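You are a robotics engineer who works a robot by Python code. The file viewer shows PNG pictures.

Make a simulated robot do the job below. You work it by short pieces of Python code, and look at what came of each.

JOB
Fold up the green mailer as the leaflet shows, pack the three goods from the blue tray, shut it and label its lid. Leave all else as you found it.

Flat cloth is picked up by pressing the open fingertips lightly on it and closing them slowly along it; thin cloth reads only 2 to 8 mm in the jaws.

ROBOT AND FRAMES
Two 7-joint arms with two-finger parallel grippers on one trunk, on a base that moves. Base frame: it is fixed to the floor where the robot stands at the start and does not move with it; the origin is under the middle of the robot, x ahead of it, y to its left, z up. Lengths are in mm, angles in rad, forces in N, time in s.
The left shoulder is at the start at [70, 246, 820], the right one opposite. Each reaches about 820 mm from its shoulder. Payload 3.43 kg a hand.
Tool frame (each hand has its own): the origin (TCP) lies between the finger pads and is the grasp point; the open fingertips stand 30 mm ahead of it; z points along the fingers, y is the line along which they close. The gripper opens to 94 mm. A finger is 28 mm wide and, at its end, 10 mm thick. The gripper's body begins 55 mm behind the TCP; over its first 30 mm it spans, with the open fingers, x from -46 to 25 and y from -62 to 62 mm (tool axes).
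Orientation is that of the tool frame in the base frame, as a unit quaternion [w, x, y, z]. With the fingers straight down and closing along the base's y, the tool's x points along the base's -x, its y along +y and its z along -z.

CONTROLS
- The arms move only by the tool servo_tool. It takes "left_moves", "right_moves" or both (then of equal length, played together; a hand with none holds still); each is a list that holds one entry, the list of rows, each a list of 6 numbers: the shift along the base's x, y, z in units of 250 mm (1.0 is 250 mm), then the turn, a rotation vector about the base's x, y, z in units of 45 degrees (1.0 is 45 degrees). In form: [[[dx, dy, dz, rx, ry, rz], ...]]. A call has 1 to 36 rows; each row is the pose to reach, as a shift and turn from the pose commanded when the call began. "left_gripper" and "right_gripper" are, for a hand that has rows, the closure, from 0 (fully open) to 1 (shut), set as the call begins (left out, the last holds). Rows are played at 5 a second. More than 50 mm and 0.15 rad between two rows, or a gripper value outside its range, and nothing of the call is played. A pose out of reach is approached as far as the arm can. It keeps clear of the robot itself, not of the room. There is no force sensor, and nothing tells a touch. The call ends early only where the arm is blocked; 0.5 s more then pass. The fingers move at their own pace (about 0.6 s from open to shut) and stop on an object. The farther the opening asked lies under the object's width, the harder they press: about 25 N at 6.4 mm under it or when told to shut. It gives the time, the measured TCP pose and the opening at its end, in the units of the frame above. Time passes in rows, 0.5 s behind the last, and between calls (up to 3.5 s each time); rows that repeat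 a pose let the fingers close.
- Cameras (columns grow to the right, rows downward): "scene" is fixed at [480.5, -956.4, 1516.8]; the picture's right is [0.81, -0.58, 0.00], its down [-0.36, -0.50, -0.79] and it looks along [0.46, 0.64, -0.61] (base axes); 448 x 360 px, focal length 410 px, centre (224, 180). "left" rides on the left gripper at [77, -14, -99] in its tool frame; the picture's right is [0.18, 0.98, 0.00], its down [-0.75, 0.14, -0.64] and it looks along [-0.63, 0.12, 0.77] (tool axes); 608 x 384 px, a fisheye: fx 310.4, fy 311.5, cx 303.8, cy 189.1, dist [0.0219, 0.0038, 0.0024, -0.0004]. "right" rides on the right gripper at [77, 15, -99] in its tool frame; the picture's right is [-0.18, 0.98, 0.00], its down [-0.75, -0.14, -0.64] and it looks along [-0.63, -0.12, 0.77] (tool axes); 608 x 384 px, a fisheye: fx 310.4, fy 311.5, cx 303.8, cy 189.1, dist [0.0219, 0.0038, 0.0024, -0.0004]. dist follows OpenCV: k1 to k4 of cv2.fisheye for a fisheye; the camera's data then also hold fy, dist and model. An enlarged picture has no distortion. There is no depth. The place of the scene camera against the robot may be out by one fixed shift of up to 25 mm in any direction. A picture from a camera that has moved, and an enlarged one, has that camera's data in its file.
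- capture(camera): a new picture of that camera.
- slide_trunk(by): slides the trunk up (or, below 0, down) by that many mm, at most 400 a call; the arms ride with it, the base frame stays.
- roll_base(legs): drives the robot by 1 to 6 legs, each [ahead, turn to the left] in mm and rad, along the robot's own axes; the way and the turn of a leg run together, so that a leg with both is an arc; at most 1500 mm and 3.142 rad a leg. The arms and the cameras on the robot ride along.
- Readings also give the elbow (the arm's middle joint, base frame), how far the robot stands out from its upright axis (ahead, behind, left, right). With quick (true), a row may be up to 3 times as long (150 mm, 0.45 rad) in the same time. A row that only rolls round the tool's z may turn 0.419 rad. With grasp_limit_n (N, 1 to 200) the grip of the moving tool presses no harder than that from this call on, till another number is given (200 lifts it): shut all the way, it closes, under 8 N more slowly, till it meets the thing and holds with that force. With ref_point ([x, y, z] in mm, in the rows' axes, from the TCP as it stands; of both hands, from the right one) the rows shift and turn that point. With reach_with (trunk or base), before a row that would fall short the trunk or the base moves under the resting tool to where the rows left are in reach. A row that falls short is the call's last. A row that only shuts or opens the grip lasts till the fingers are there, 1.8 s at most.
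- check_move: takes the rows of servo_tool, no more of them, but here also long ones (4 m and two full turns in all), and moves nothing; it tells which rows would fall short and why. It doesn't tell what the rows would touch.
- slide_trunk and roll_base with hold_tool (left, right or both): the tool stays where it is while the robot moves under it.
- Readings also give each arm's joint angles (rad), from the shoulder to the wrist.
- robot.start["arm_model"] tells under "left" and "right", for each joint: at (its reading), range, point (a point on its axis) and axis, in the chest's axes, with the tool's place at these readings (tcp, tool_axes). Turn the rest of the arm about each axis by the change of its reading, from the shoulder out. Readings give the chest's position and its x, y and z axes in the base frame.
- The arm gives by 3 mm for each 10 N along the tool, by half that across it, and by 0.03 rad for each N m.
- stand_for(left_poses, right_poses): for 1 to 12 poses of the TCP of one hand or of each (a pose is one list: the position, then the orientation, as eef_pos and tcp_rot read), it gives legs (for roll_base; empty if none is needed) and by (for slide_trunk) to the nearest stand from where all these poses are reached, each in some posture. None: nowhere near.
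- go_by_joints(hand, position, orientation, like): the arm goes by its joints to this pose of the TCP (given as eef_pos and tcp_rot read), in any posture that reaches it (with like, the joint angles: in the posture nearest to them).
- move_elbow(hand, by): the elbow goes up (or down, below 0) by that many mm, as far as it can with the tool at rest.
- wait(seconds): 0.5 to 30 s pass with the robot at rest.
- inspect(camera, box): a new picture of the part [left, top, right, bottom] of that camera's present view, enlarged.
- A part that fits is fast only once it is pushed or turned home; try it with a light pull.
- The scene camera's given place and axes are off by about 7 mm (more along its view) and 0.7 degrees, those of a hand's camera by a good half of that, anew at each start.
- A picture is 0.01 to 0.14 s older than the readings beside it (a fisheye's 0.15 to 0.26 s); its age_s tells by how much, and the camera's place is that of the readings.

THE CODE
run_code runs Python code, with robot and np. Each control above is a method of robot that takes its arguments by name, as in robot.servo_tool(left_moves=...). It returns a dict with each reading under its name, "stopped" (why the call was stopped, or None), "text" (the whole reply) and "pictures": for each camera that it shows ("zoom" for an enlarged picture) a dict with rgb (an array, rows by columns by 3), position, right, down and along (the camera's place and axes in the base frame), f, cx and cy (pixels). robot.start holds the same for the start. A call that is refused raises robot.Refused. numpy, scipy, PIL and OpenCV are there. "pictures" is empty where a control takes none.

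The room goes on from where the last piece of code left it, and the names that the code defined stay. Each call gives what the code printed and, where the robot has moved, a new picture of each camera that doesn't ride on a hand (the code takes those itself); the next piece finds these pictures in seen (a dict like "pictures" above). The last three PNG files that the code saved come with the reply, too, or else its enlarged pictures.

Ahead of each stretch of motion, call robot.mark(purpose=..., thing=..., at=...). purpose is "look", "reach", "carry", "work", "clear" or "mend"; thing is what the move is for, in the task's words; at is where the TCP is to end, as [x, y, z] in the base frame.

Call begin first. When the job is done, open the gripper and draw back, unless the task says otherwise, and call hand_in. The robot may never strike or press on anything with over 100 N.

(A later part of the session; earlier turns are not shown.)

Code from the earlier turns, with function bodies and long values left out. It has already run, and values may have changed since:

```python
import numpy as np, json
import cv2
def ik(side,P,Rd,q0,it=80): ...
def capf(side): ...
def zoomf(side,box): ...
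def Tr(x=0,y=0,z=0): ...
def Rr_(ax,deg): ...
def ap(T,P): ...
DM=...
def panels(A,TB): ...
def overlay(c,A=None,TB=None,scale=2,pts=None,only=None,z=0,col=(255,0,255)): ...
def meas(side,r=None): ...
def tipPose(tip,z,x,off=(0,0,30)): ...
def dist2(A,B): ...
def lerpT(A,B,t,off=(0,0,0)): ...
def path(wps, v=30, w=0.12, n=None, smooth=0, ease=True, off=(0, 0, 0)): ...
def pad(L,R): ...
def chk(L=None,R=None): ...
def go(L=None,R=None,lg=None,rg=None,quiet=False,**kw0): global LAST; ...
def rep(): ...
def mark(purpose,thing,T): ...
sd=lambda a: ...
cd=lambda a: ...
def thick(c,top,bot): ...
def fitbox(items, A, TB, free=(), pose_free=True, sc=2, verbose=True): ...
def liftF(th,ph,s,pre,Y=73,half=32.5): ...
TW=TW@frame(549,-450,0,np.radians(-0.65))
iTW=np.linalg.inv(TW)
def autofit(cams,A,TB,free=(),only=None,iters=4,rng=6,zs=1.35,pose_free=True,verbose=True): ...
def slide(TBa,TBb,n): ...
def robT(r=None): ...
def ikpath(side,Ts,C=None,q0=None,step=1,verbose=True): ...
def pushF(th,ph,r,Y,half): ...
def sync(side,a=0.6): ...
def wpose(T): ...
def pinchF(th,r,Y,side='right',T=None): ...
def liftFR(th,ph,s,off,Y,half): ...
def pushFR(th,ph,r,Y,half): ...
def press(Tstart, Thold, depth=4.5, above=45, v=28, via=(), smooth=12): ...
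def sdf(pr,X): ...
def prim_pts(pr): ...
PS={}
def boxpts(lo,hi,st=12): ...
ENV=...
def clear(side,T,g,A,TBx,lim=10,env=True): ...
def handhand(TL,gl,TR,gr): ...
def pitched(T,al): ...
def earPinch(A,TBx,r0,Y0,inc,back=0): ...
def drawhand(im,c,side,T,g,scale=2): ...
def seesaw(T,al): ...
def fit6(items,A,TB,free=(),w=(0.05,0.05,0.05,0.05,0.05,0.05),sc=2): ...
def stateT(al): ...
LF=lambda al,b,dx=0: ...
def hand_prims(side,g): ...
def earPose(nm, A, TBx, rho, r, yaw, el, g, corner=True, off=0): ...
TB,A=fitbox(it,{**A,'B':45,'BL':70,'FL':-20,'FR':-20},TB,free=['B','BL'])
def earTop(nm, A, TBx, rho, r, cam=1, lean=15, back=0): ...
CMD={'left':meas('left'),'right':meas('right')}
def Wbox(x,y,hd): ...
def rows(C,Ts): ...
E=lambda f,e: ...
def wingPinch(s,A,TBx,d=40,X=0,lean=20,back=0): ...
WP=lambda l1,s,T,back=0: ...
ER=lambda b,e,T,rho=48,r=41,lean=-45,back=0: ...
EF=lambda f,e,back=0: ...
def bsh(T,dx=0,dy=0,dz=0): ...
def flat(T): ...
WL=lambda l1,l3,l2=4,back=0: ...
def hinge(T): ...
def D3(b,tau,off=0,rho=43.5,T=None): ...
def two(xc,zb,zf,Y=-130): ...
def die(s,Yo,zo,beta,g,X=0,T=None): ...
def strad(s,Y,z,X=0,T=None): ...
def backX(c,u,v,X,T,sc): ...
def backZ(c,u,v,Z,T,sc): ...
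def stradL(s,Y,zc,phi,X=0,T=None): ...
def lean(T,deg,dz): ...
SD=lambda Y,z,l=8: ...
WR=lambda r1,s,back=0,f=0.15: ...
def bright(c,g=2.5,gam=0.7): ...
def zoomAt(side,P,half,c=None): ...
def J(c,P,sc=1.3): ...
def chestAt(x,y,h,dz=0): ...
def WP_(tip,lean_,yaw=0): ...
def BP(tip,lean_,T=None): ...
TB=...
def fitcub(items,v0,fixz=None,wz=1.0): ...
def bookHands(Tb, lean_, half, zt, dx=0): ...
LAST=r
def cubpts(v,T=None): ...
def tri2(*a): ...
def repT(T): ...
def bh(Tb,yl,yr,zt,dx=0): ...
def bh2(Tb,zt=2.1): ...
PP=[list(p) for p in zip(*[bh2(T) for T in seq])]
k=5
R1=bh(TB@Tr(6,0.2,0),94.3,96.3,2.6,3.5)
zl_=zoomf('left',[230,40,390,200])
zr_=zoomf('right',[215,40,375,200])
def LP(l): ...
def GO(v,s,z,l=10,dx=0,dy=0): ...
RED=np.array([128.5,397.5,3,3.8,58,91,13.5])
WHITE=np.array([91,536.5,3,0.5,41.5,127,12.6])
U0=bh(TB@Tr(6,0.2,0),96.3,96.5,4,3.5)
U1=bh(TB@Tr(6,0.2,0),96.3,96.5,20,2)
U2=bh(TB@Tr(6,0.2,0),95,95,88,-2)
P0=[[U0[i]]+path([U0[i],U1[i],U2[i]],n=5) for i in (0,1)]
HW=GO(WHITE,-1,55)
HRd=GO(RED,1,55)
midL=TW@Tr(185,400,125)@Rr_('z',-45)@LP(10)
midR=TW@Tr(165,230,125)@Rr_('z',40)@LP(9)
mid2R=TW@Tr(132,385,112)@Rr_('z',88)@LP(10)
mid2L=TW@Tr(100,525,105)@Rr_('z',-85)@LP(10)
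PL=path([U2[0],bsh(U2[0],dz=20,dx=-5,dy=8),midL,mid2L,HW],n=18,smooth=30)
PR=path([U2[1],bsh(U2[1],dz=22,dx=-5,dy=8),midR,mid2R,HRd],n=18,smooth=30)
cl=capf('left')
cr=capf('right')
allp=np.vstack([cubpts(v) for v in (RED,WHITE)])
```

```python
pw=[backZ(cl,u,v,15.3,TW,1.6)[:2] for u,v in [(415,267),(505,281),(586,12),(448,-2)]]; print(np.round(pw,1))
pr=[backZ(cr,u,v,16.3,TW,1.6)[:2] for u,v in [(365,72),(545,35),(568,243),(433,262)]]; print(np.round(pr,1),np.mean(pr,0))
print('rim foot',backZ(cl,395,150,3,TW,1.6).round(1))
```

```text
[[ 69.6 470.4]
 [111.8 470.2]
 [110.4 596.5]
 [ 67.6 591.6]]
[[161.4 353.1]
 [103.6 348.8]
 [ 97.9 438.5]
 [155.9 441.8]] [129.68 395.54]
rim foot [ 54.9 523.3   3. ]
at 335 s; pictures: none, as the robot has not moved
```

```python
GW=GO(WHITE,-1,5.4,dx=2.7,dy=-1); GRd=GO(RED,1,5.8,dx=2.8,dy=1)
PL=path([CMD['left'],Tr(z=5)@GW],n=4)+[Tr(z=1.5)@GW,GW]; PR=path([CMD['right'],Tr(z=5)@GRd],n=4)+[Tr(z=1.5)@GRd,GRd]
mark('reach','white box and red tin',GW)
go(PL,PR,lg=52.5,quiet=True); repT(TW)
zl_=zoomf('left',[200,40,400,240]); overlay(bright(zl_,1.4),None,None,scale=1.2).save('a.png')
ok=abs(meas('left')[2,3]-GW[2,3])<3.5 and abs(meas('right')[2,3]-GRd[2,3])<3.5
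if ok:
    go([GW],[GRd],lg=35,rg=51,quiet=True); repT(TW)
cl=capf('left'); cr=capf('right')
overlay(cl,None,None,scale=1.6).save('b.png'); overlay(cr,None,None,scale=1.6).save('c.png')
```

```text
left tip [ 89.9 534.3  11.4] err [-3.7 -1.3  6.1] deg [ 0.2  0.3 -0. ] gap 52.6 q [ 1.78  0.88  1.5   1.82 -0.66 -1.88 -0.44]
  right tip [130.2 395.9   7.2] err [-1.1 -2.7  1.4] deg [ 0.1  0.1 -0.1] gap 75.6 q [ 1.91  0.39  1.39  1.77 -0.84 -1.54  0.58]
at 337 s; pictures: scene, a.png, b.png, c.png
```

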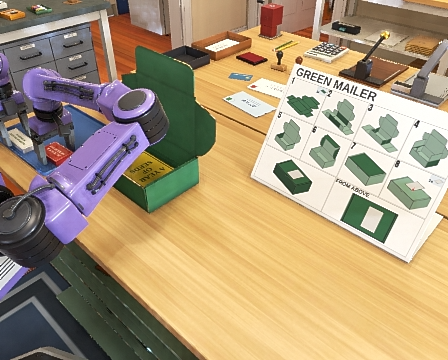

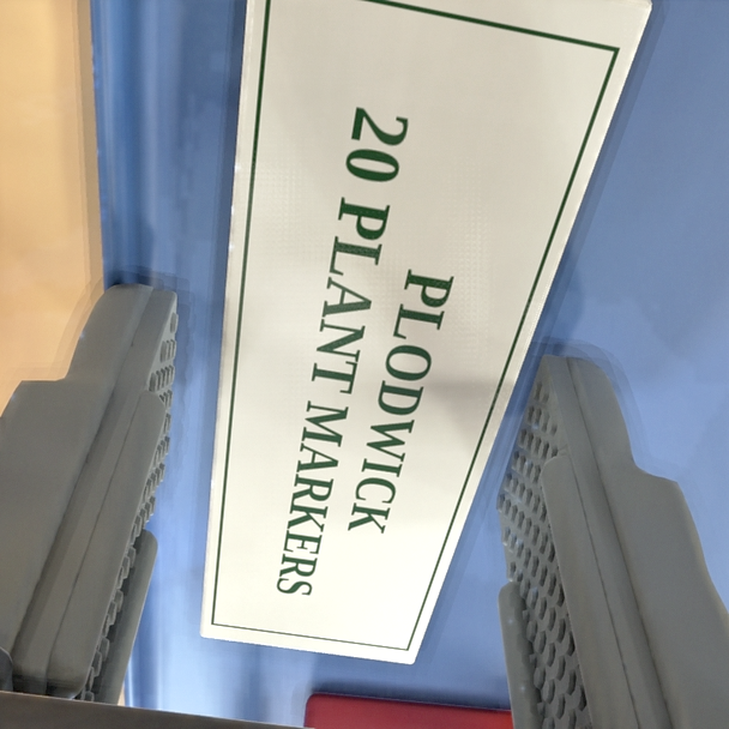

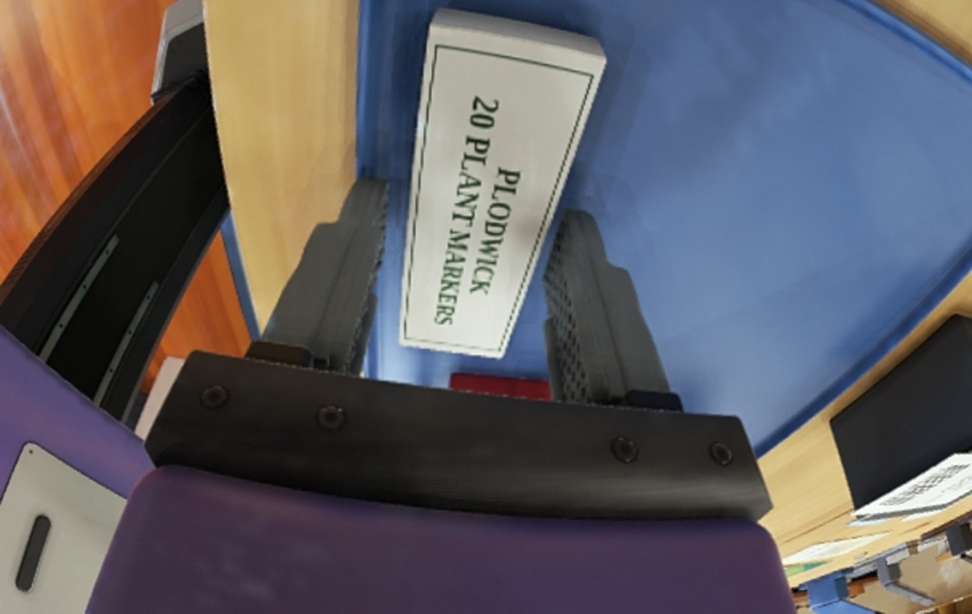

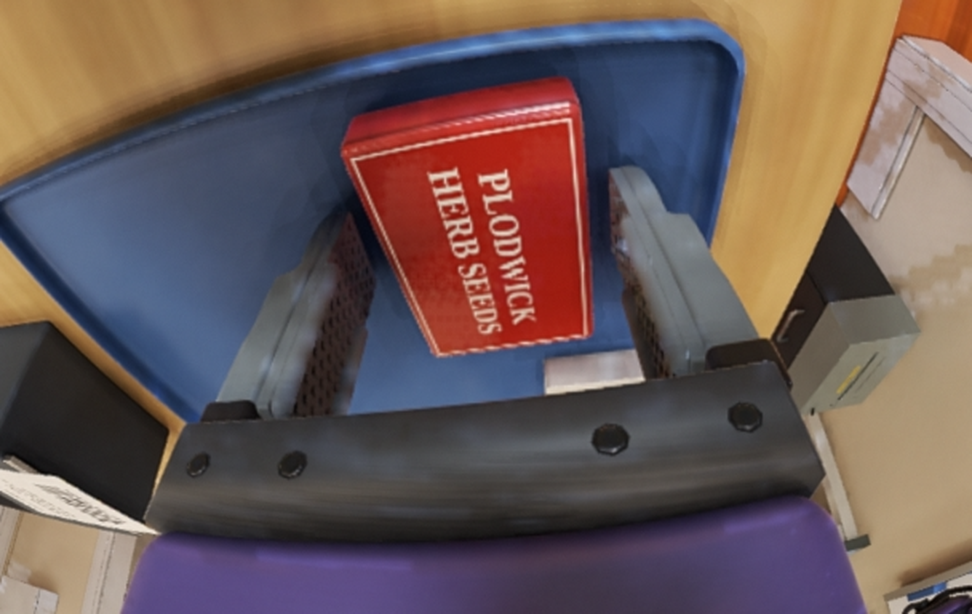

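```python
GW=GO(WHITE,-1,5.4,dx=3.2,dy=-1)
mark('mend','white box',GW)
go([Tr(z=7)@GW],[GRd],rg=51,quiet=True)
go([Tr(z=7)@GW,Tr(z=3)@GW,GW],lg=45,quiet=True); repT(TW)
if abs(meas('left')[2,3]-GW[2,3])<3.5:
    mark('reach','white box',GW)
    go([GW],lg=35,quiet=True); repT(TW)
cl=capf('left'); cr=capf('right')
overlay(cl,None,None,scale=1.6).save('b.png'); overlay(cr,None,None,scale=1.6).save('c.png')
```

```text
left tip [ 91.2 534.    6.6] err [-3.  -1.6  1.2] deg [0.1 0.  0. ] gap 44.7 q [ 1.78  0.89  1.5   1.83 -0.68 -1.86 -0.46]
  right tip [131.  396.5   7.2] err [-0.4 -2.1  1.4] deg [ 0.1 -0.2 -0.1] gap 56.9 q [ 1.92  0.39  1.39  1.77 -0.84 -1.54  0.59]
  left tip [ 92.4 533.4   6.5] err [-1.8 -2.1  1.1] deg [0.1 0.  0. ] gap 40.5 q [ 1.78  0.88  1.5   1.83 -0.68 -1.86 -0.45]
  right tip [131.  396.5   7.2] err [-0.4 -2.1  1.4] deg [ 0.1 -0.2 -0.1] gap 56.9 q [ 1.92  0.39  1.39  1.77 -0.84 -1.54  0.59]
at 340 s; pictures: scene, b.png, c.png
```

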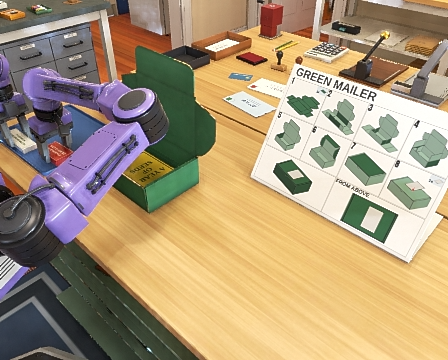

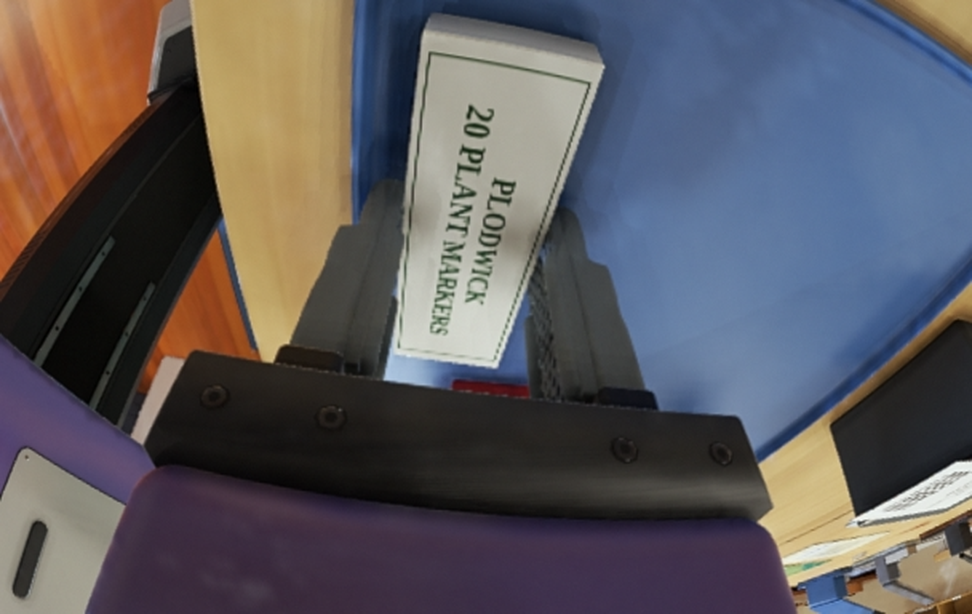

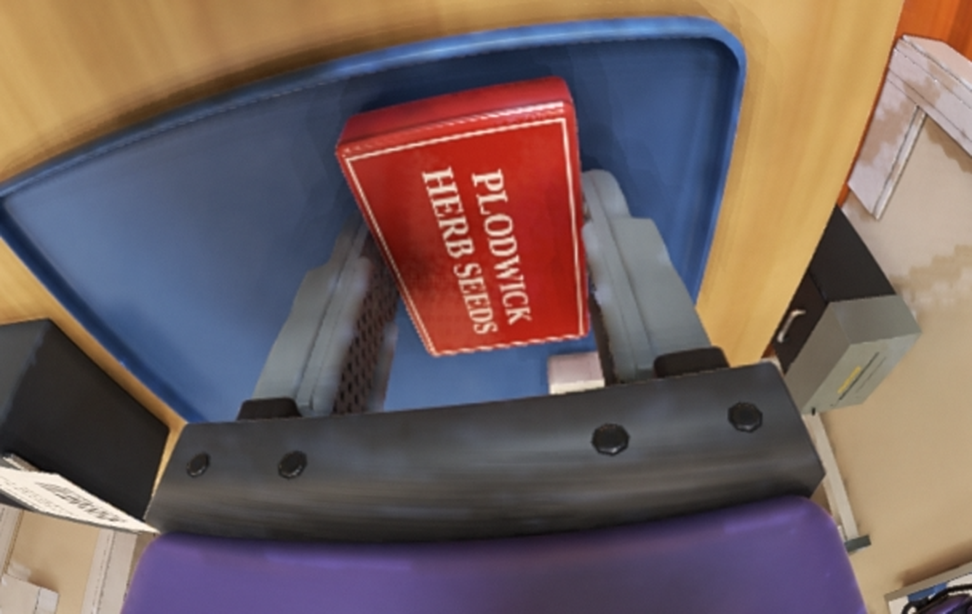

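```python
TB=TB@Tr(y=-2); iTB=np.linalg.inv(TB)
PRt=BP((5,-37,16.2),10); WL_=BP((-12,150,108),10)
PL=path([CMD['left'],Tr(z=25)@CMD['left'],TW@Tr(105,520,90)@Rr_('z',-80)@LP(10),TW@Tr(180,400,112)@Rr_('z',-35)@LP(10),WL_],n=19,smooth=30)
PR=path([CMD['right'],Tr(z=25)@CMD['right'],TW@Tr(135,385,95)@Rr_('z',84)@LP(10),TW@Tr(190,235,115)@Rr_('z',35)@LP(10),BP((2,-30,108),10),BP((5,-37,70),10),Tr(z=7)@PRt],n=22,smooth=24)+[Tr(z=2.5)@PRt,PRt]
PL,PR=pad(PL,PR)
print(np.max([dist2(a,b) for a,b in zip(PR[:-1],PR[1:])],0),np.max([dist2(a,b) for a,b in zip(PL[:-1],PL[1:])],0))
chk(PL,PR)
print([handhand(a,41,b,57) for a,b in zip(PL,PR)])
print([clear('left',T,41,A,TB,12) for T in PL]); print([clear('right',T,57,A,TB,12) for T in PR])
def objclear(T,G,size):
    # least distance of a held cuboid's edges to the box panels
    hs=np.array(size)/2; To=T@G; iT=np.linalg.inv(To); out=99
    for k,(Tp,_) in panels(A,TB).items():
        X=np.abs(ap(iT@Tp,PS[k]))-hs; d=np.linalg.norm(np.maximum(X,0),axis=1)+np.minimum(X.max(1),0); out=min(out,d.min()-1.35)
    return round(out)
Gr=np.linalg.inv(CMD['right'])@TW@Tr(130,396,9.7)@Rr_('z',3.8); Gw=np.linalg.inv(CMD['left'])@TW@Tr(93,534,9.3)
print([objclear(T,Gr,(58,91,13.5)) for T in PR]); print([objclear(T,Gw,(41.5,127,12.6)) for T in PL])
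```

```text
[21.66  0.11] [20.38  0.11]
check: every row is in reach
[77, 76, 75, 72, 71, 69, 69, 69, 69, 64, 61, 60, 60, 62, 66, 71, 76, 75, 71, 79, 77, 77, 77, 78]
[{'f+|tray': 4, 'f-|tray': 4}, {}, {}, {}, {}, {}, {}, {}, {}, {}, {}, {}, {}, {}, {}, {}, {}, {}, {}, {}, {}, {}, {}, {}]
[{'f+|tray': 5, 'f-|tray': 6}, {}, {}, {}, {}, {}, {}, {}, {}, {}, {}, {}, {}, {}, {}, {}, {}, {}, {}, {}, {}, {}, {}, {}]
[79, 76, 71, 62, 49, 35, 23, 22, 24, 27, 30, 32, 32, 33, 33, 35, 38, 39, 35, 33, 32, 20, 16, 13]
[99, 99, 99, 99, 99, 99, 99, 99, 99, 99, 87, 76, 66, 57, 49, 42, 37, 33, 30, 30, 30, 30, 30, 30]
at 340 s; pictures: scene
```

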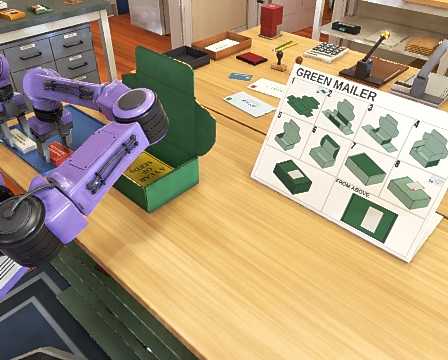

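```python
PRt=BP((5,-37,15.4),10); PR[-1]=PRt
mark('carry','red tin',PRt)
go(PL,PR,quiet=True); repT(TB)
cl=capf('left'); cr=capf('right')
overlay(cl,None,None,scale=1.6).save('b.png'); overlay(cr,A,TB,scale=1.6,only=['L2','R2','base','F']).save('c.png')
```

```text
left tip [-15.1 147.7 109.2] err [-3.  -2.4  1.3] deg [ 0.1  0.1 -0.3] gap 40.5 q [ 2.23 -0.05  1.23  1.23 -0.45 -1.64  1.21]
  right tip [  5.1 -39.6  17.4] err [ 0.  -2.7  2. ] deg [ 0.1 -0.1 -0.1] gap 56.9 q [ 2.47  1.18  0.84  2.19 -0.88 -1.75  1.87]
at 345 s; pictures: scene, b.png, c.png
```

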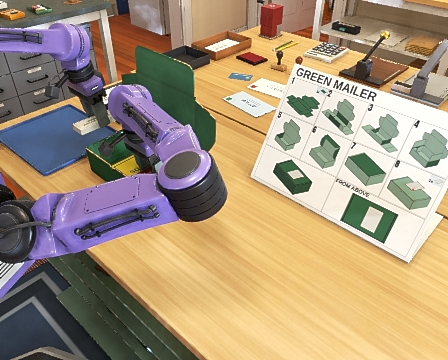

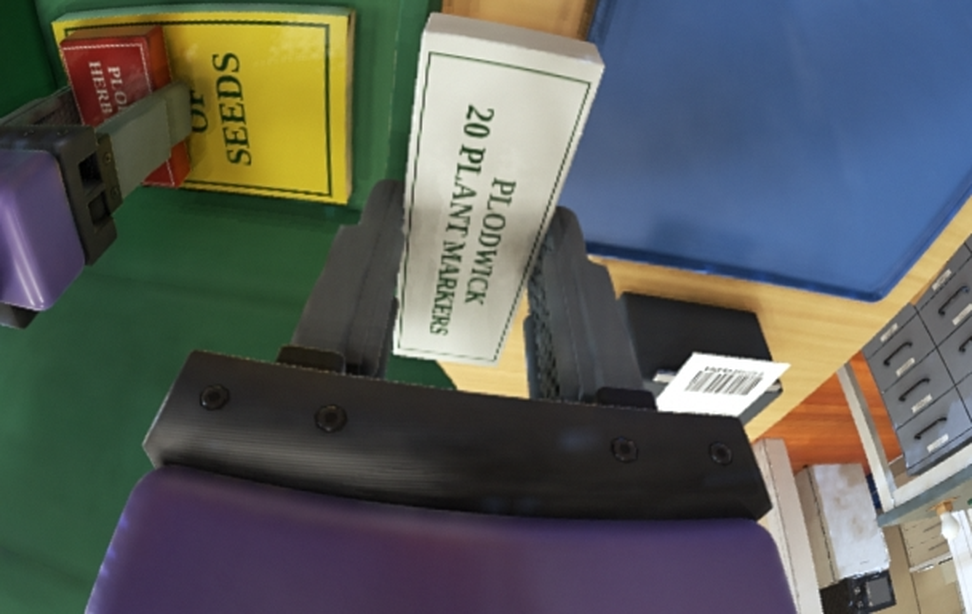

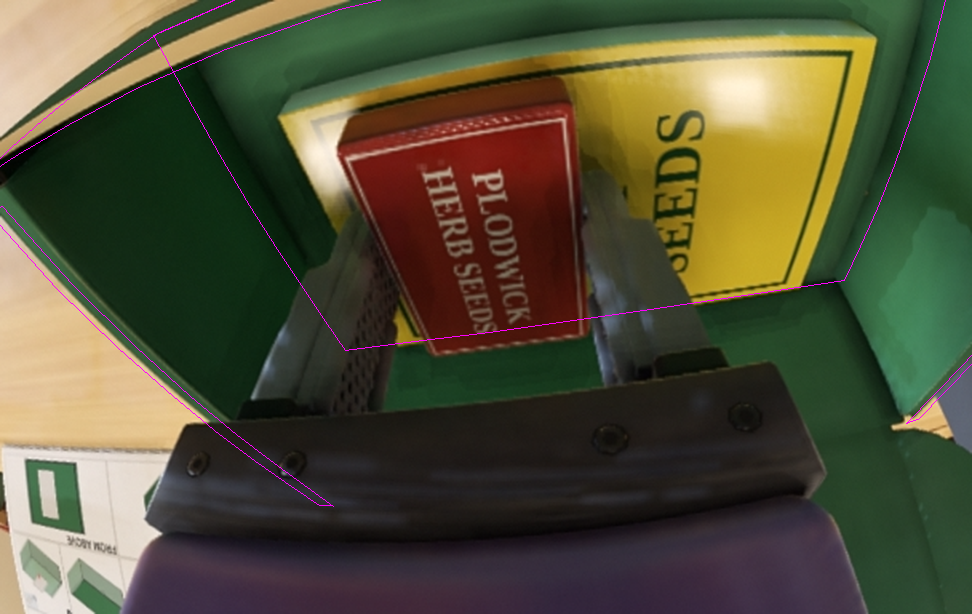

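```python
RS=BP((-15,-165,150),10)
PLt=BP((8,55,14.9),10)
PR=[CMD['right']]+path([CMD['right'],BP((3,-39,60),10),BP((-2,-45,105),10),RS],n=10,smooth=20)
PL=[CMD['left']]*5+path([CMD['left'],BP((4,62,104),10),BP((8,55,75),10),Tr(z=7)@PLt],n=11,smooth=20)+[Tr(z=2.5)@PLt,PLt]
PL,PR=pad(PL,PR)
chk(PL,PR)
print([handhand(a,41,b,70) for a,b in zip(PL,PR)])
print([clear('left',T,41,A,TB,12) for T in PL]); print([clear('right',T,70,A,TB,12) for T in PR])
print([objclear(T,Gw,(41.5,127,12.6)) for T in PL])
q,o=ikpath('left',PL,verbose=False); print(q.round(2),o[:,0].max().round(2),o[:,2].min().round(2))
```

```text
check: every row is in reach
[77, 78, 81, 81, 83, 89, 100, 108, 113, 116, 121, 113, 111, 110, 110, 110, 110, 110]
[{}, {}, {}, {}, {}, {}, {}, {}, {}, {}, {}, {}, {}, {}, {}, {}, {}, {}]
[{}, {}, {}, {}, {}, {}, {}, {}, {}, {}, {}, {}, {}, {}, {}, {}, {}, {}]
[30, 30, 30, 30, 30, 28, 25, 23, 20, 16, 13, 9, 8, 7, 6, 5, 5, 5]
[ 1.95 -0.29  1.39  1.08 -0.77 -1.66  1.41] 0.0 0.09
at 345 s; pictures: scene
```

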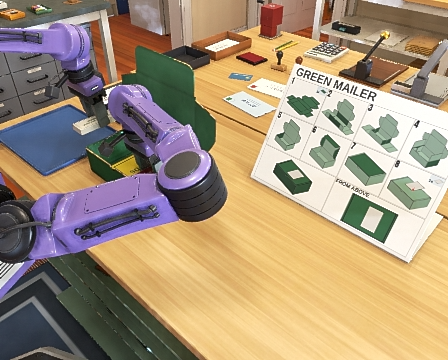

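```python
PL=[bsh(T,dx=-1) if i>=5 else T for i,T in enumerate(PL)]
mark('carry','white box',PL[-1])
go(PL,PR,rg=71,quiet=True); repT(TB)
cl=capf('left'); cr=capf('right')
overlay(cl,None,None,scale=1.6).save('b.png'); overlay(cr,A,TB,scale=1.6,only=['L2','R2','base','F']).save('c.png')
```

```text
left tip [ 5.6 52.  16.4] err [-1.4 -3.   1.5] deg [ 0.1 -0.  -0.3] gap 40.5 q [ 2.04 -0.34  1.22  1.02 -0.6  -1.54  1.28]
  right tip [ -16.1 -166.9  150.7] err [-1.1 -1.9  0.7] deg [-0.  -0.1 -0.1] gap 71.1 q [ 2.85  1.54  0.96  2.13 -0.15 -2.73  2.22]
at 350 s; pictures: scene, b.png, c.png
```

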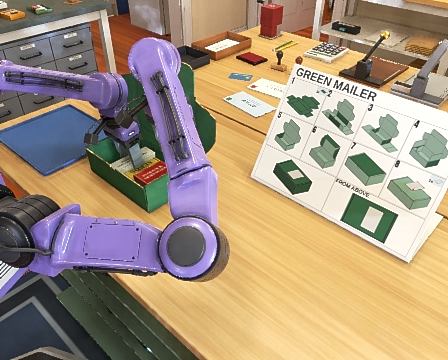

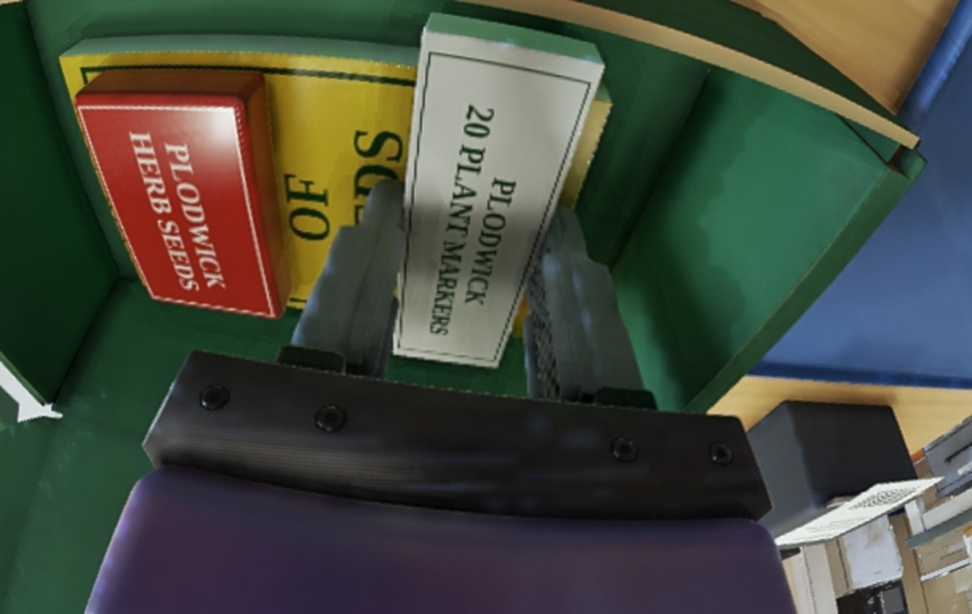

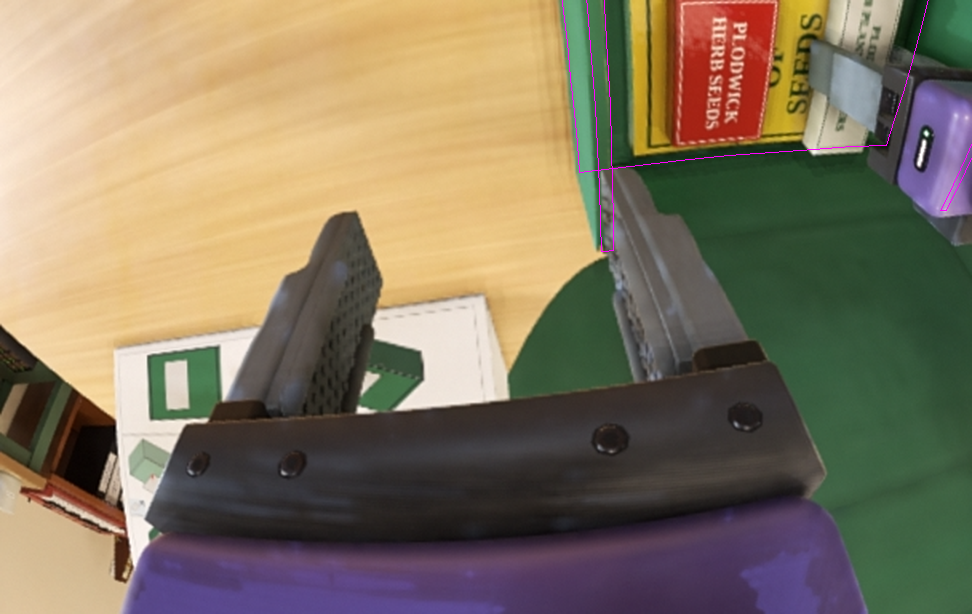

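```python
lfR=zoomf('right',[80,205,150,275]); overlay(lfR,None,None,scale=1.5).save('a.png')
src=np.float32([(270,362),(612,526),(502,744),(173,568)]); dst=np.float32([(80.5,122),(80.5,-122),(-80.5,-122),(-80.5,122)])
Hm=cv2.getPerspectiveTransform(src,dst)
print(cv2.perspectiveTransform(np.float32([[(394,460),(501,513),(428,665),(324,610)]]),Hm).round(1))
DM['lid']=155.0
def lidT(A_,T=None): return panels(A_,TB if T is None else T)['lid'][0]
def Aa(al,**k):
    A2=dict(A); A2.update(k); A2['lid']=180-A2['B']-al; return A2
def dustPinch(s,th,al,tau=35,l0=108,e0=50,back=0,Bv=None,T=None):
    sg=1 if s=='L' else -1; A2=Aa(al) if Bv is None else Aa(al,B=Bv)
    lh=np.array([1.,0,0]); u=np.array([0,sg*cd(th),sd(th)])
    w=cd(tau)*lh+sd(tau)*u; x=cd(tau)*u-sd(tau)*lh
    return lidT(A2,T)@tipPose(l0*lh+np.array([0,sg*DM['ly'],0])+e0*u+back*w,-w,x)
def tuckPinch(th,al=93,tau=30,e0=42,y0=-82,back=0,cam=1,T=None):
    A2=Aa(al,tuck=th); Tt=panels(A2,TB if T is None else T)['tuck'][0]
    w=np.array([sd(tau),-cd(tau),0]); x=cam*np.array([cd(tau),sd(tau),0])
    return Tt@tipPose(np.array([e0,y0,0])+back*w,-w,x)
qL=np.array(LAST['left_joint angles']); qR=np.array([2.3,0.9,1.1,1.7,-0.7,-1.6,1.3])
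for st in [(-313,178,-3,100),(-313,178,-3,60),(-290,182,-3,100),(-290,182,-3,140)]:
    C=chestAt(*st); print(st)
    seqs={'Ld':('left',qL,[dustPinch('L',t,a) for t,a in [(0,93),(30,92),(60,88),(95,78),(95,60),(95,40)]]),
          'Rd':('right',qR,[dustPinch('R',t,a) for t,a in [(0,93),(30,92),(60,88),(95,78),(95,60),(95,40)]]),
          'Rt+':('right',qR,[tuckPinch(t) for t in (0,30,60,95)]),'Rt-':('right',qR,[tuckPinch(t,cam=-1) for t in (0,30,60,95)])}
    for k,(s,q,Ts) in seqs.items():
        o=[]
        for T in Ts:
            X=np.linalg.inv(C)@T; q,ep,er,mg,sv,pts=ik(s,X[:3,3],X[:3,:3],q,it=80); o.append(f"e{ep:.0f}/mg{mg:.2f}/sv{sv:.2f}")
        print('  ',k,*o,q.round(2),ap(iTW@C,pts[3]).round())
```

```text
[[[ 57.   18.5]
  [ 56.5 -57.7]
  [-56.8 -59. ]
  [-56.7  16.9]]]
(-313, 178, -3, 100)
   Ld e0/mg0.91/sv0.23 e0/mg0.88/sv0.35 e0/mg0.62/sv0.37 e0/mg0.46/sv0.45 e0/mg0.23/sv0.31 e0/mg0.21/sv0.31 [ 1.42  0.69  1.27  2.3  -2.62 -2.18  2.63] [ 10. 569. 206.]
   Rd e0/mg0.62/sv0.15 e0/mg0.87/sv0.33 e0/mg0.70/sv0.34 e0/mg0.47/sv0.43 e0/mg0.22/sv0.33 e0/mg0.15/sv0.31 [ 1.61  0.73  1.1   2.32 -2.71 -1.95  2.62] [ -38. -258.  247.]
   Rt+ e0/mg0.57/sv0.12 e0/mg0.77/sv0.30 e0/mg0.87/sv0.35 e0/mg0.74/sv0.27 [ 1.55  1.03  1.54  1.77  0.29 -0.42 -0.15] [-100. -313.  247.]
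   Rt- e0/mg0.57/sv0.13 e0/mg1.04/sv0.30 e0/mg0.87/sv0.32 e0/mg0.37/sv0.28 [ 1.02  0.94  2.19  1.77 -0.57 -0.5  -2.6 ] [-103. -300.  168.]
(-313, 178, -3, 60)
   Ld e0/mg0.83/sv0.21 e0/mg0.82/sv0.35 e0/mg0.67/sv0.39 e0/mg0.50/sv0.46 e0/mg0.23/sv0.33 e0/mg0.16/sv0.28 [ 1.48  0.71  1.35  2.35 -2.52 -2.19  2.57] [ 10. 574. 183.]
   Rd e0/mg0.48/sv0.11 e0/mg0.81/sv0.32 e0/mg0.71/sv0.36 e0/mg0.51/sv0.44 e0/mg0.22/sv0.34 e0/mg0.14/sv0.29 [ 1.66  0.78  1.19  2.37 -2.62 -1.94  2.53] [ -45. -266.  220.]
   Rt+ e0/mg0.38/sv0.07 e0/mg0.71/sv0.28 e0/mg0.81/sv0.35 e0/mg0.74/sv0.27 [ 1.67  1.03  1.5   1.78  0.21 -0.41  0.01] [-100. -313.  227.]
   Rt- e0/mg0.38/sv0.07 e0/mg0.97/sv0.29 e0/mg0.90/sv0.33 e0/mg0.47/sv0.27 [ 1.18  0.97  2.1   1.78 -0.55 -0.49 -2.52] [ -97. -304.  156.]
(-290, 182, -3, 100)
   Ld e0/mg1.06/sv0.28 e0/mg0.87/sv0.36 e0/mg0.53/sv0.38 e0/mg0.39/sv0.44 e0/mg0.17/sv0.29 e0/mg0.16/sv0.30 [ 1.32  0.68  1.33  2.35 -2.63 -2.28  2.62] [ 28. 572. 184.]
   Rd e0/mg0.86/sv0.22 e0/mg0.87/sv0.35 e0/mg0.60/sv0.36 e0/mg0.38/sv0.44 e0/mg0.13/sv0.30 e0/mg0.12/sv0.29 [ 1.57  0.77  1.11  2.39 -2.71 -2.02  2.63] [ -22. -261.  239.]
   Rt+ e0/mg0.79/sv0.19 e0/mg0.73/sv0.32 e0/mg0.76/sv0.33 e0/mg0.64/sv0.24 [ 1.52  1.1   1.56  1.87  0.26 -0.39 -0.15] [ -95. -320.  245.]
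   Rt- e0/mg0.83/sv0.20 e0/mg1.04/sv0.33 e0/mg0.76/sv0.30 e0/mg0.35/sv0.26 [ 0.98  1.01  2.21  1.87 -0.56 -0.47 -2.6 ] [ -98. -308.  171.]
(-290, 182, -3, 140)
   Ld e0/mg1.09/sv0.29 e0/mg0.83/sv0.36 e0/mg0.50/sv0.35 e0/mg0.37/sv0.42 e0/mg0.18/sv0.28 e0/mg0.16/sv0.32 [ 1.29  0.65  1.24  2.28 -2.71 -2.26  2.7 ] [ 29. 566. 213.]
   Rd e0/mg0.92/sv0.23 e0/mg0.93/sv0.34 e0/mg0.57/sv0.33 e0/mg0.36/sv0.42 e0/mg0.15/sv0.30 e0/mg0.08/sv0.31 [ 1.53  0.72  1.02  2.32 -2.78 -2.04  2.72] [ -14. -251.  266.]
   Rt+ e0/mg0.85/sv0.21 e0/mg0.80/sv0.33 e0/mg0.75/sv0.33 e0/mg0.66/sv0.25 [ 1.41  1.09  1.59  1.85  0.35 -0.41 -0.31] [ -94. -318.  267.]
   Rt- e0/mg0.90/sv0.22 e0/mg1.06/sv0.33 e0/mg0.75/sv0.29 e0/mg0.26/sv0.28 [ 0.82  0.97  2.31  1.85 -0.58 -0.49 -2.68] [-105. -300.  182.]
at 350 s; pictures: a.png
```

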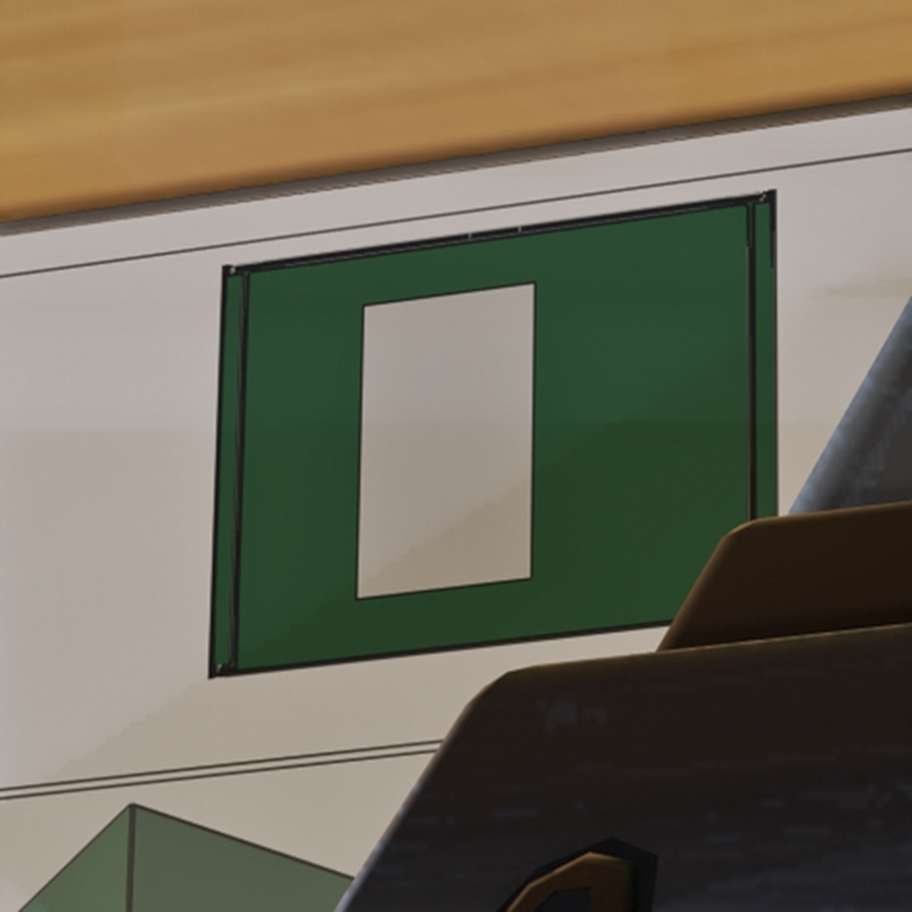

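```python
C=chestAt(-305,180,-3,110)
def sim(s,q,Ts,C,show=True):
    out=[]
    for T in Ts:
        X=np.linalg.inv(C)@T; q,ep,er,mg,sv,pts=ik(s,X[:3,3],X[:3,:3],q,it=40); out.append((ep,mg,sv,q.copy()))
    if show: print(s,'maxerr',round(max(o[0] for o in out),1),'minmg',round(min(o[1] for o in out),2),'minsv',round(min(o[2] for o in out),2),'q end',q.round(2))
    return q
for cam in (1,-1):
    print('cam',cam)
    q=sim('right',np.array([2.3,0.9,1.1,1.7,-0.5,-2.0,1.6]),[Tr(z=110)@RS],C)
    q=sim('right',q,path([Tr(z=110)@RS,tuckPinch(0,tau=18,cam=cam,back=45)],n=12),C)
    q=sim('right',q,[tuckPinch(t,tau=18,cam=cam) for t in range(0,100,10)],C)
    print([clear('right',tuckPinch(t,tau=18,cam=cam),2.5,Aa(93,tuck=t),TB,14) for t in (0,50,80,95)])
    q=sim('right',q,path([tuckPinch(95,tau=18,cam=cam,back=45),dustPinch('R',0,93,back=50)],n=12),C)
    q=sim('right',q,[dustPinch('R',t,a) for t,a in [(0,93),(15,93),(30,92),(45,90),(60,88),(80,84),(95,78),(95,70),(95,60),(95,50),(95,42)]],C)
for s,sd_ in (('L','left'),('R','right')):
    print([clear(sd_,dustPinch(s,t,a),2.5,Aa(a,tuck=40,DL=t,DR=t),TB,22) for t,a in [(0,93),(60,88),(95,78),(95,42)]])
print(handhand(dustPinch('L',95,42),3,dustPinch('R',95,42),3))
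```

```text
cam 1
right maxerr 0.0 minmg 0.66 minsv 0.39 q end [ 2.3   0.64  1.23  1.54 -0.52 -1.92  1.4 ]
right maxerr 0.0 minmg 0.57 minsv 0.11 q end [ 2.    0.43  0.81  0.71  0.94 -1.82  2.16]
right maxerr 0.0 minmg 0.78 minsv 0.18 q end [ 1.79  0.94  1.23  1.6   0.52 -0.81 -0.01]
[{'f+|tuck': 0, 'f-|tuck': 0}, {'f+|tuck': 0, 'f-|tuck': 0}, {'f+|tuck': 0, 'f-|tuck': 0}, {'f+|tuck': 0, 'f-|tuck': 0}]
right maxerr 0.0 minmg 0.55 minsv 0.12 q end [ 1.99  0.37  0.98  0.59  0.27 -2.01 -0.76]
right maxerr 0.0 minmg 0.15 minsv 0.17 q end [ 1.63  0.74  1.08  2.34 -2.67 -1.96  2.63]
cam -1
right maxerr 0.0 minmg 0.66 minsv 0.39 q end [ 2.3   0.64  1.23  1.54 -0.52 -1.92  1.4 ]
right maxerr 0.0 minmg 0.67 minsv 0.15 q end [ 1.79  0.52  1.42  0.71  0.39 -1.8  -0.82]
right maxerr 0.0 minmg 0.34 minsv 0.18 q end [ 1.19  0.92  2.01  1.6  -0.19 -0.83 -2.67]
[{'f+|tuck': 0, 'f-|tuck': 0}, {'f+|tuck': 0, 'f-|tuck': 0}, {'f+|tuck': 0, 'f-|tuck': 0}, {'f+|tuck': 0, 'f-|tuck': 0}]
right maxerr 0.0 minmg 0.36 minsv 0.12 q end [ 1.97  0.39  1.07  0.59  0.2  -2.03 -0.73]
right maxerr 0.0 minmg 0.15 minsv 0.18 q end [ 1.62  0.74  1.09  2.34 -2.68 -1.95  2.62]
[{'f+|DL': 0, 'f-|DL': 0}, {'f+|DL': 0, 'f-|DL': 0}, {'f+|DL': 0, 'f-|DL': 0, 'blk|tuck': 14}, {'f+|L1': 18, 'f+|L2': 18, 'f+|L3': 18, 'f+|DL': 0, 'f-|L2': 21, 'f-|L3': 21, 'f-|DL': 0, 'blk|tuck': 14, 'cam|table': 21}]
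[{'f+|DR': 0, 'f-|DR': 0}, {'f+|DR': 0, 'f-|DR': 0}, {'f+|DR': 0, 'f-|DR': 0, 'blk|tuck': 14}, {'f+|R2': 21, 'f+|R3': 21, 'f+|DR': 0, 'f-|R1': 18, 'f-|R2': 18, 'f-|R3': 18, 'f-|DR': 0, 'blk|tuck': 14, 'cam|table': 21}]
75
at 350 s; pictures: none, as the robot has not moved
```

```python
LS=BP((-10,135,135),10)
PL=[CMD['left']]+path([CMD['left'],BP((5,56,60),10),BP((2,62,102),10),LS],n=9,smooth=20)
chk(PL); print([clear('left',T,55,A,TB,12) for T in PL])
mark('clear','white box',LS)
go(PL,lg=55,quiet=True)
mark('reach','flaps of the lid',Tr(z=110)@LS)
r=robot.roll_base(legs=[[-25.0,float(np.radians(-27.8))]],hold_tool='both'); LAST=r; print(r['stopped'])
r=robot.slide_trunk(by=110); LAST=r; print(r['stopped'])
for s in ('left','right'): CMD[s]=meas(s)
x,y,h=LAST['robot x, y, heading']; Tcur=Tr(x,y,861)@Rr_('z',np.degrees(h)); print(wpose(Tcur),LAST['chest axes'],LAST['chest position']); repT(TB)
cl=capf('left'); cr=capf('right')
overlay(cl,A,TB,scale=1.6,only=['L2','R2','base','F','lid','DL','DR','tuck']).save('a.png'); overlay(cr,A,TB,scale=1.6,only=['L2','R2','base','F','lid','DL','DR','tuck']).save('b.png')
zs=zoomf('scene',[70,30,260,230]); overlay(zs,A,TB,scale=2.2,only=['lid','tuck','DL','DR','R1','F','R2']).save('c.png')
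```

```text
check: every row is in reach
[{}, {}, {}, {}, {}, {}, {}, {}, {}, {}]
None
None
(array([-297.4,  180.3,    0. ]), -3.2) [[0.9902, 0.1398, -0.0004], [-0.1398, 0.9902, 0.0], [0.0004, 0.0, 1.0]] [303.8, -209.1, 1132.7]
  left tip [-12.  134.4 249.7] err [0. 0. 0.] deg [0. 0. 0.] gap 55.5 q [ 2.42  0.55  1.07  1.64 -0.48 -1.75  1.5 ]
  right tip [ -15.  -165.6  264.8] err [0. 0. 0.] deg [0. 0. 0.] gap 71.1 q [ 2.31  0.68  1.21  1.6  -0.51 -1.91  1.41]
at 359 s; pictures: scene, a.png, b.png, c.png
```

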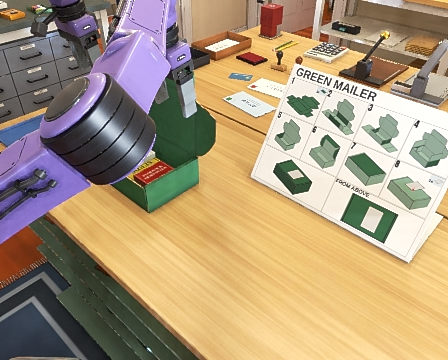

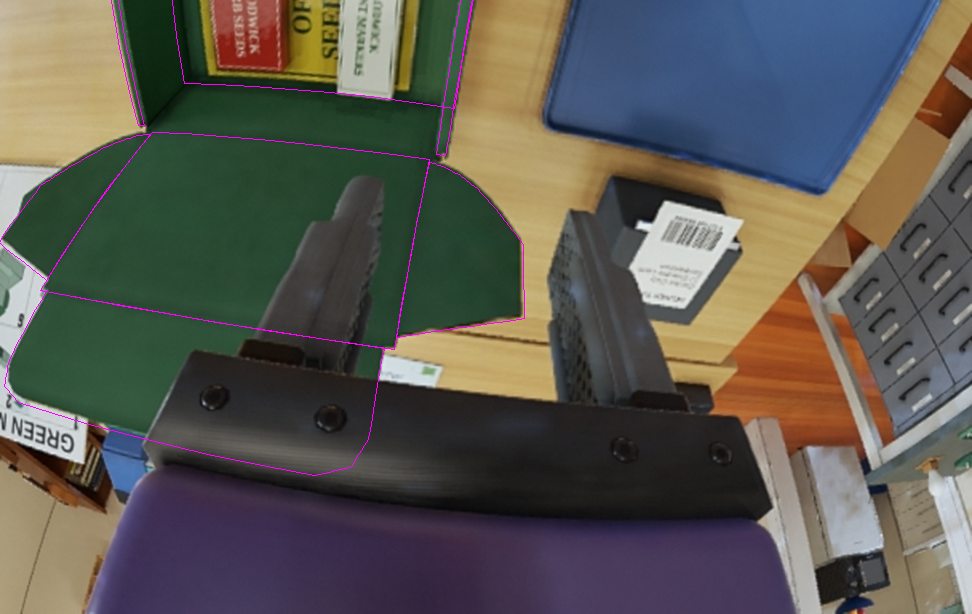

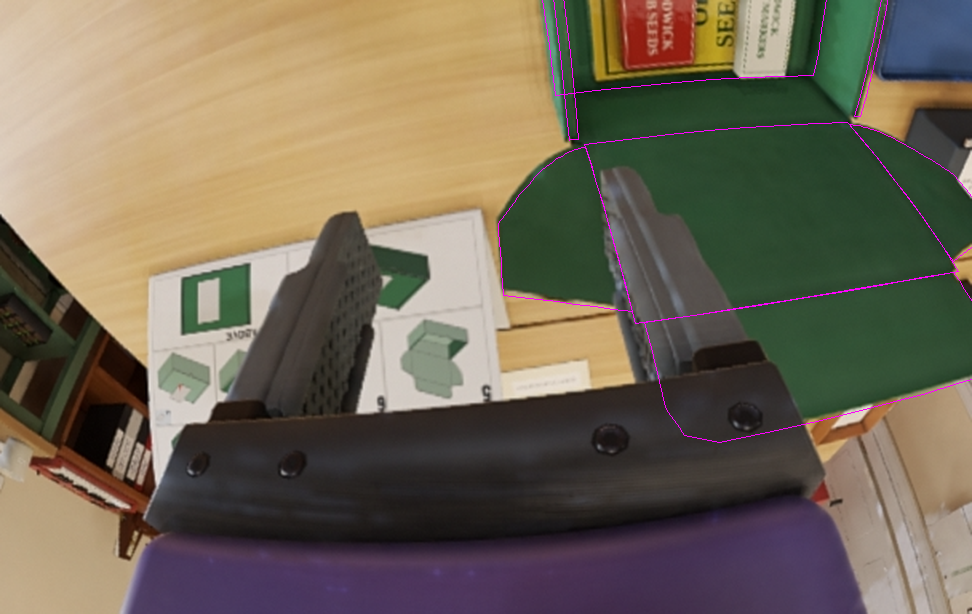

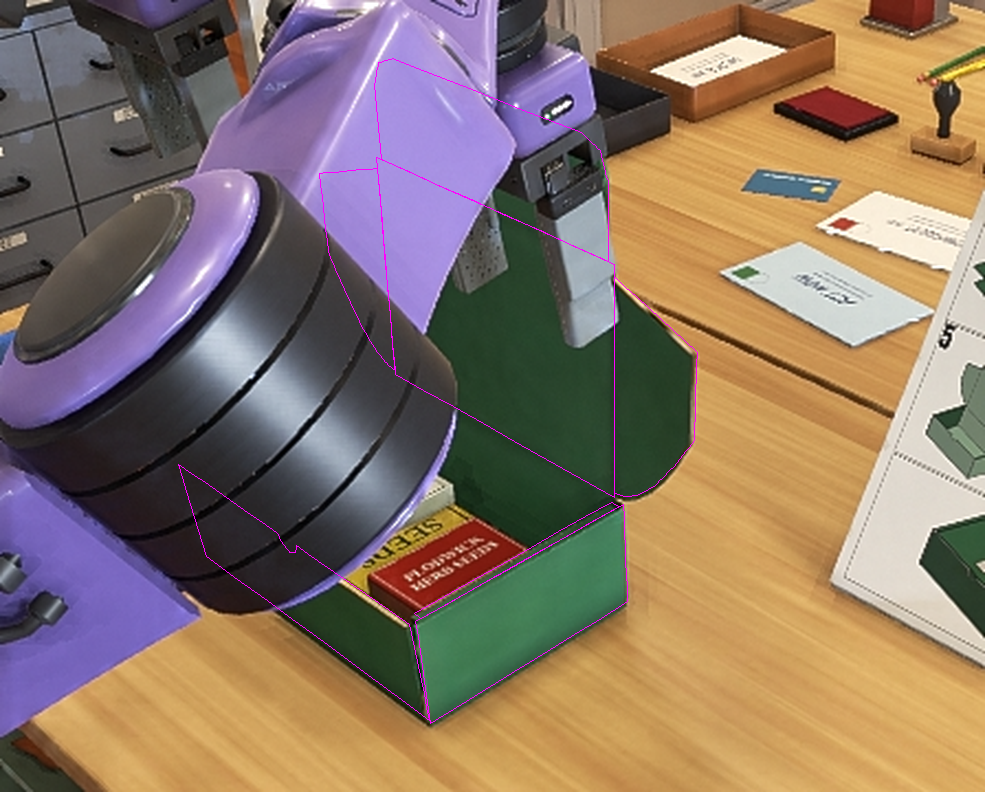

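```python
A.update(tuck=0,DL=0,DR=0)
TB2,A2=autofit([cl,cr,zs],A,TB,free=('B','lid'),only=['lid','DL','DR','tuck','R1','L1'])
TB,A=TB2,A2; iTB=np.linalg.inv(TB); AL0=180-A['B']-A['lid']; print(AL0)
CAM=1
Th=tuckPinch(0,al=AL0,tau=18,cam=CAM,back=42); Tp=tuckPinch(0,al=AL0,tau=18,cam=CAM)
PR=path([CMD['right'],Th],v=28,w=0.12)
HLd=dustPinch('L',0,AL0,back=42)
PL=path([CMD['left'],HLd],n=len(PR))
print(len(PR),np.max([dist2(a,b) for a,b in zip(PL[:-1],PL[1:])],0))
print([clear('right',T,40,A,TB,15) for T in PR]); print([clear('left',T,40,A,TB,15) for T in PL])
chainR=PR[1::3]+[Th,Tp]+[tuckPinch(t,al=AL0,tau=18,cam=CAM) for t in (30,60,95)]+[tuckPinch(95,al=AL0,tau=18,cam=CAM,back=40)]+path([tuckPinch(95,al=AL0,tau=18,cam=CAM,back=40),dustPinch('R',0,AL0,back=42)],n=5)
fold=[(0,AL0),(20,92),(45,90),(70,86),(95,78),(95,65),(95,55),(95,44)]
chainR+=[dustPinch('R',t,a) for t,a in fold]
chainL=PL[1::3]+[HLd]; chainL+=[HLd]*(len(chainR)-len(chainL)-len(fold))+[dustPinch('L',t,a) for t,a in fold]
print(len(chainR),len(chainL))
try: chk(chainL,chainR)
except Exception as e: print(e)
```

```text
n 97 med res 0.35 box in W [236.61 147.7 ] -0.6 {'B': 86.5, 'lid': 1.1}
92.46910898335682
21 [7.52 0.09]
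[{}, {}, {}, {}, {}, {}, {}, {}, {}, {}, {}, {}, {}, {}, {}, {'f+|tuck': 13}, {'f+|tuck': 15}, {}, {}, {}, {}]
[{}, {}, {}, {}, {}, {}, {}, {}, {}, {}, {}, {}, {}, {}, {}, {}, {}, {}, {}, {}, {}]
26 26
check: every row is in reach
at 359 s; pictures: scene
```

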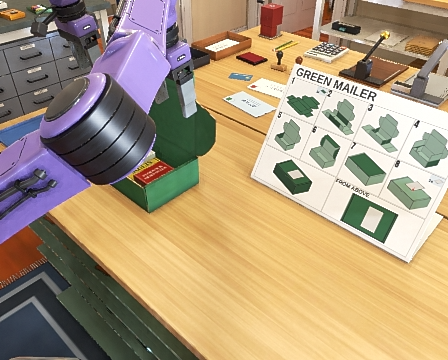

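```python
mark('reach','tuck flap of the lid',Tp)
go(PL,PR,lg=36,rg=36,quiet=True); repT(TB)
cl=capf('left'); cr=capf('right')
overlay(cl,A,TB,scale=1.6,only=['L2','R2','lid','DL','DR','tuck']).save('a.png'); overlay(cr,A,TB,scale=1.6,only=['L2','R2','lid','DL','DR','tuck']).save('b.png')
```

```text
left tip [ 90.7 182.8 215.9] err [ 1.2 -1.1  0.5] deg [ 0. -0.  0.] gap 36.7 q [ 1.81  0.69  1.56  1.07 -0.32 -1.86 -0.48]
  right tip [  92.1 -123.   283. ] err [-0.3 -1.   0. ] deg [-0.1  0.1 -0.1] gap 35.8 q [ 1.94  0.6   1.1   0.93  0.57 -1.65  2.16]
at 364 s; pictures: scene, a.png, b.png
```

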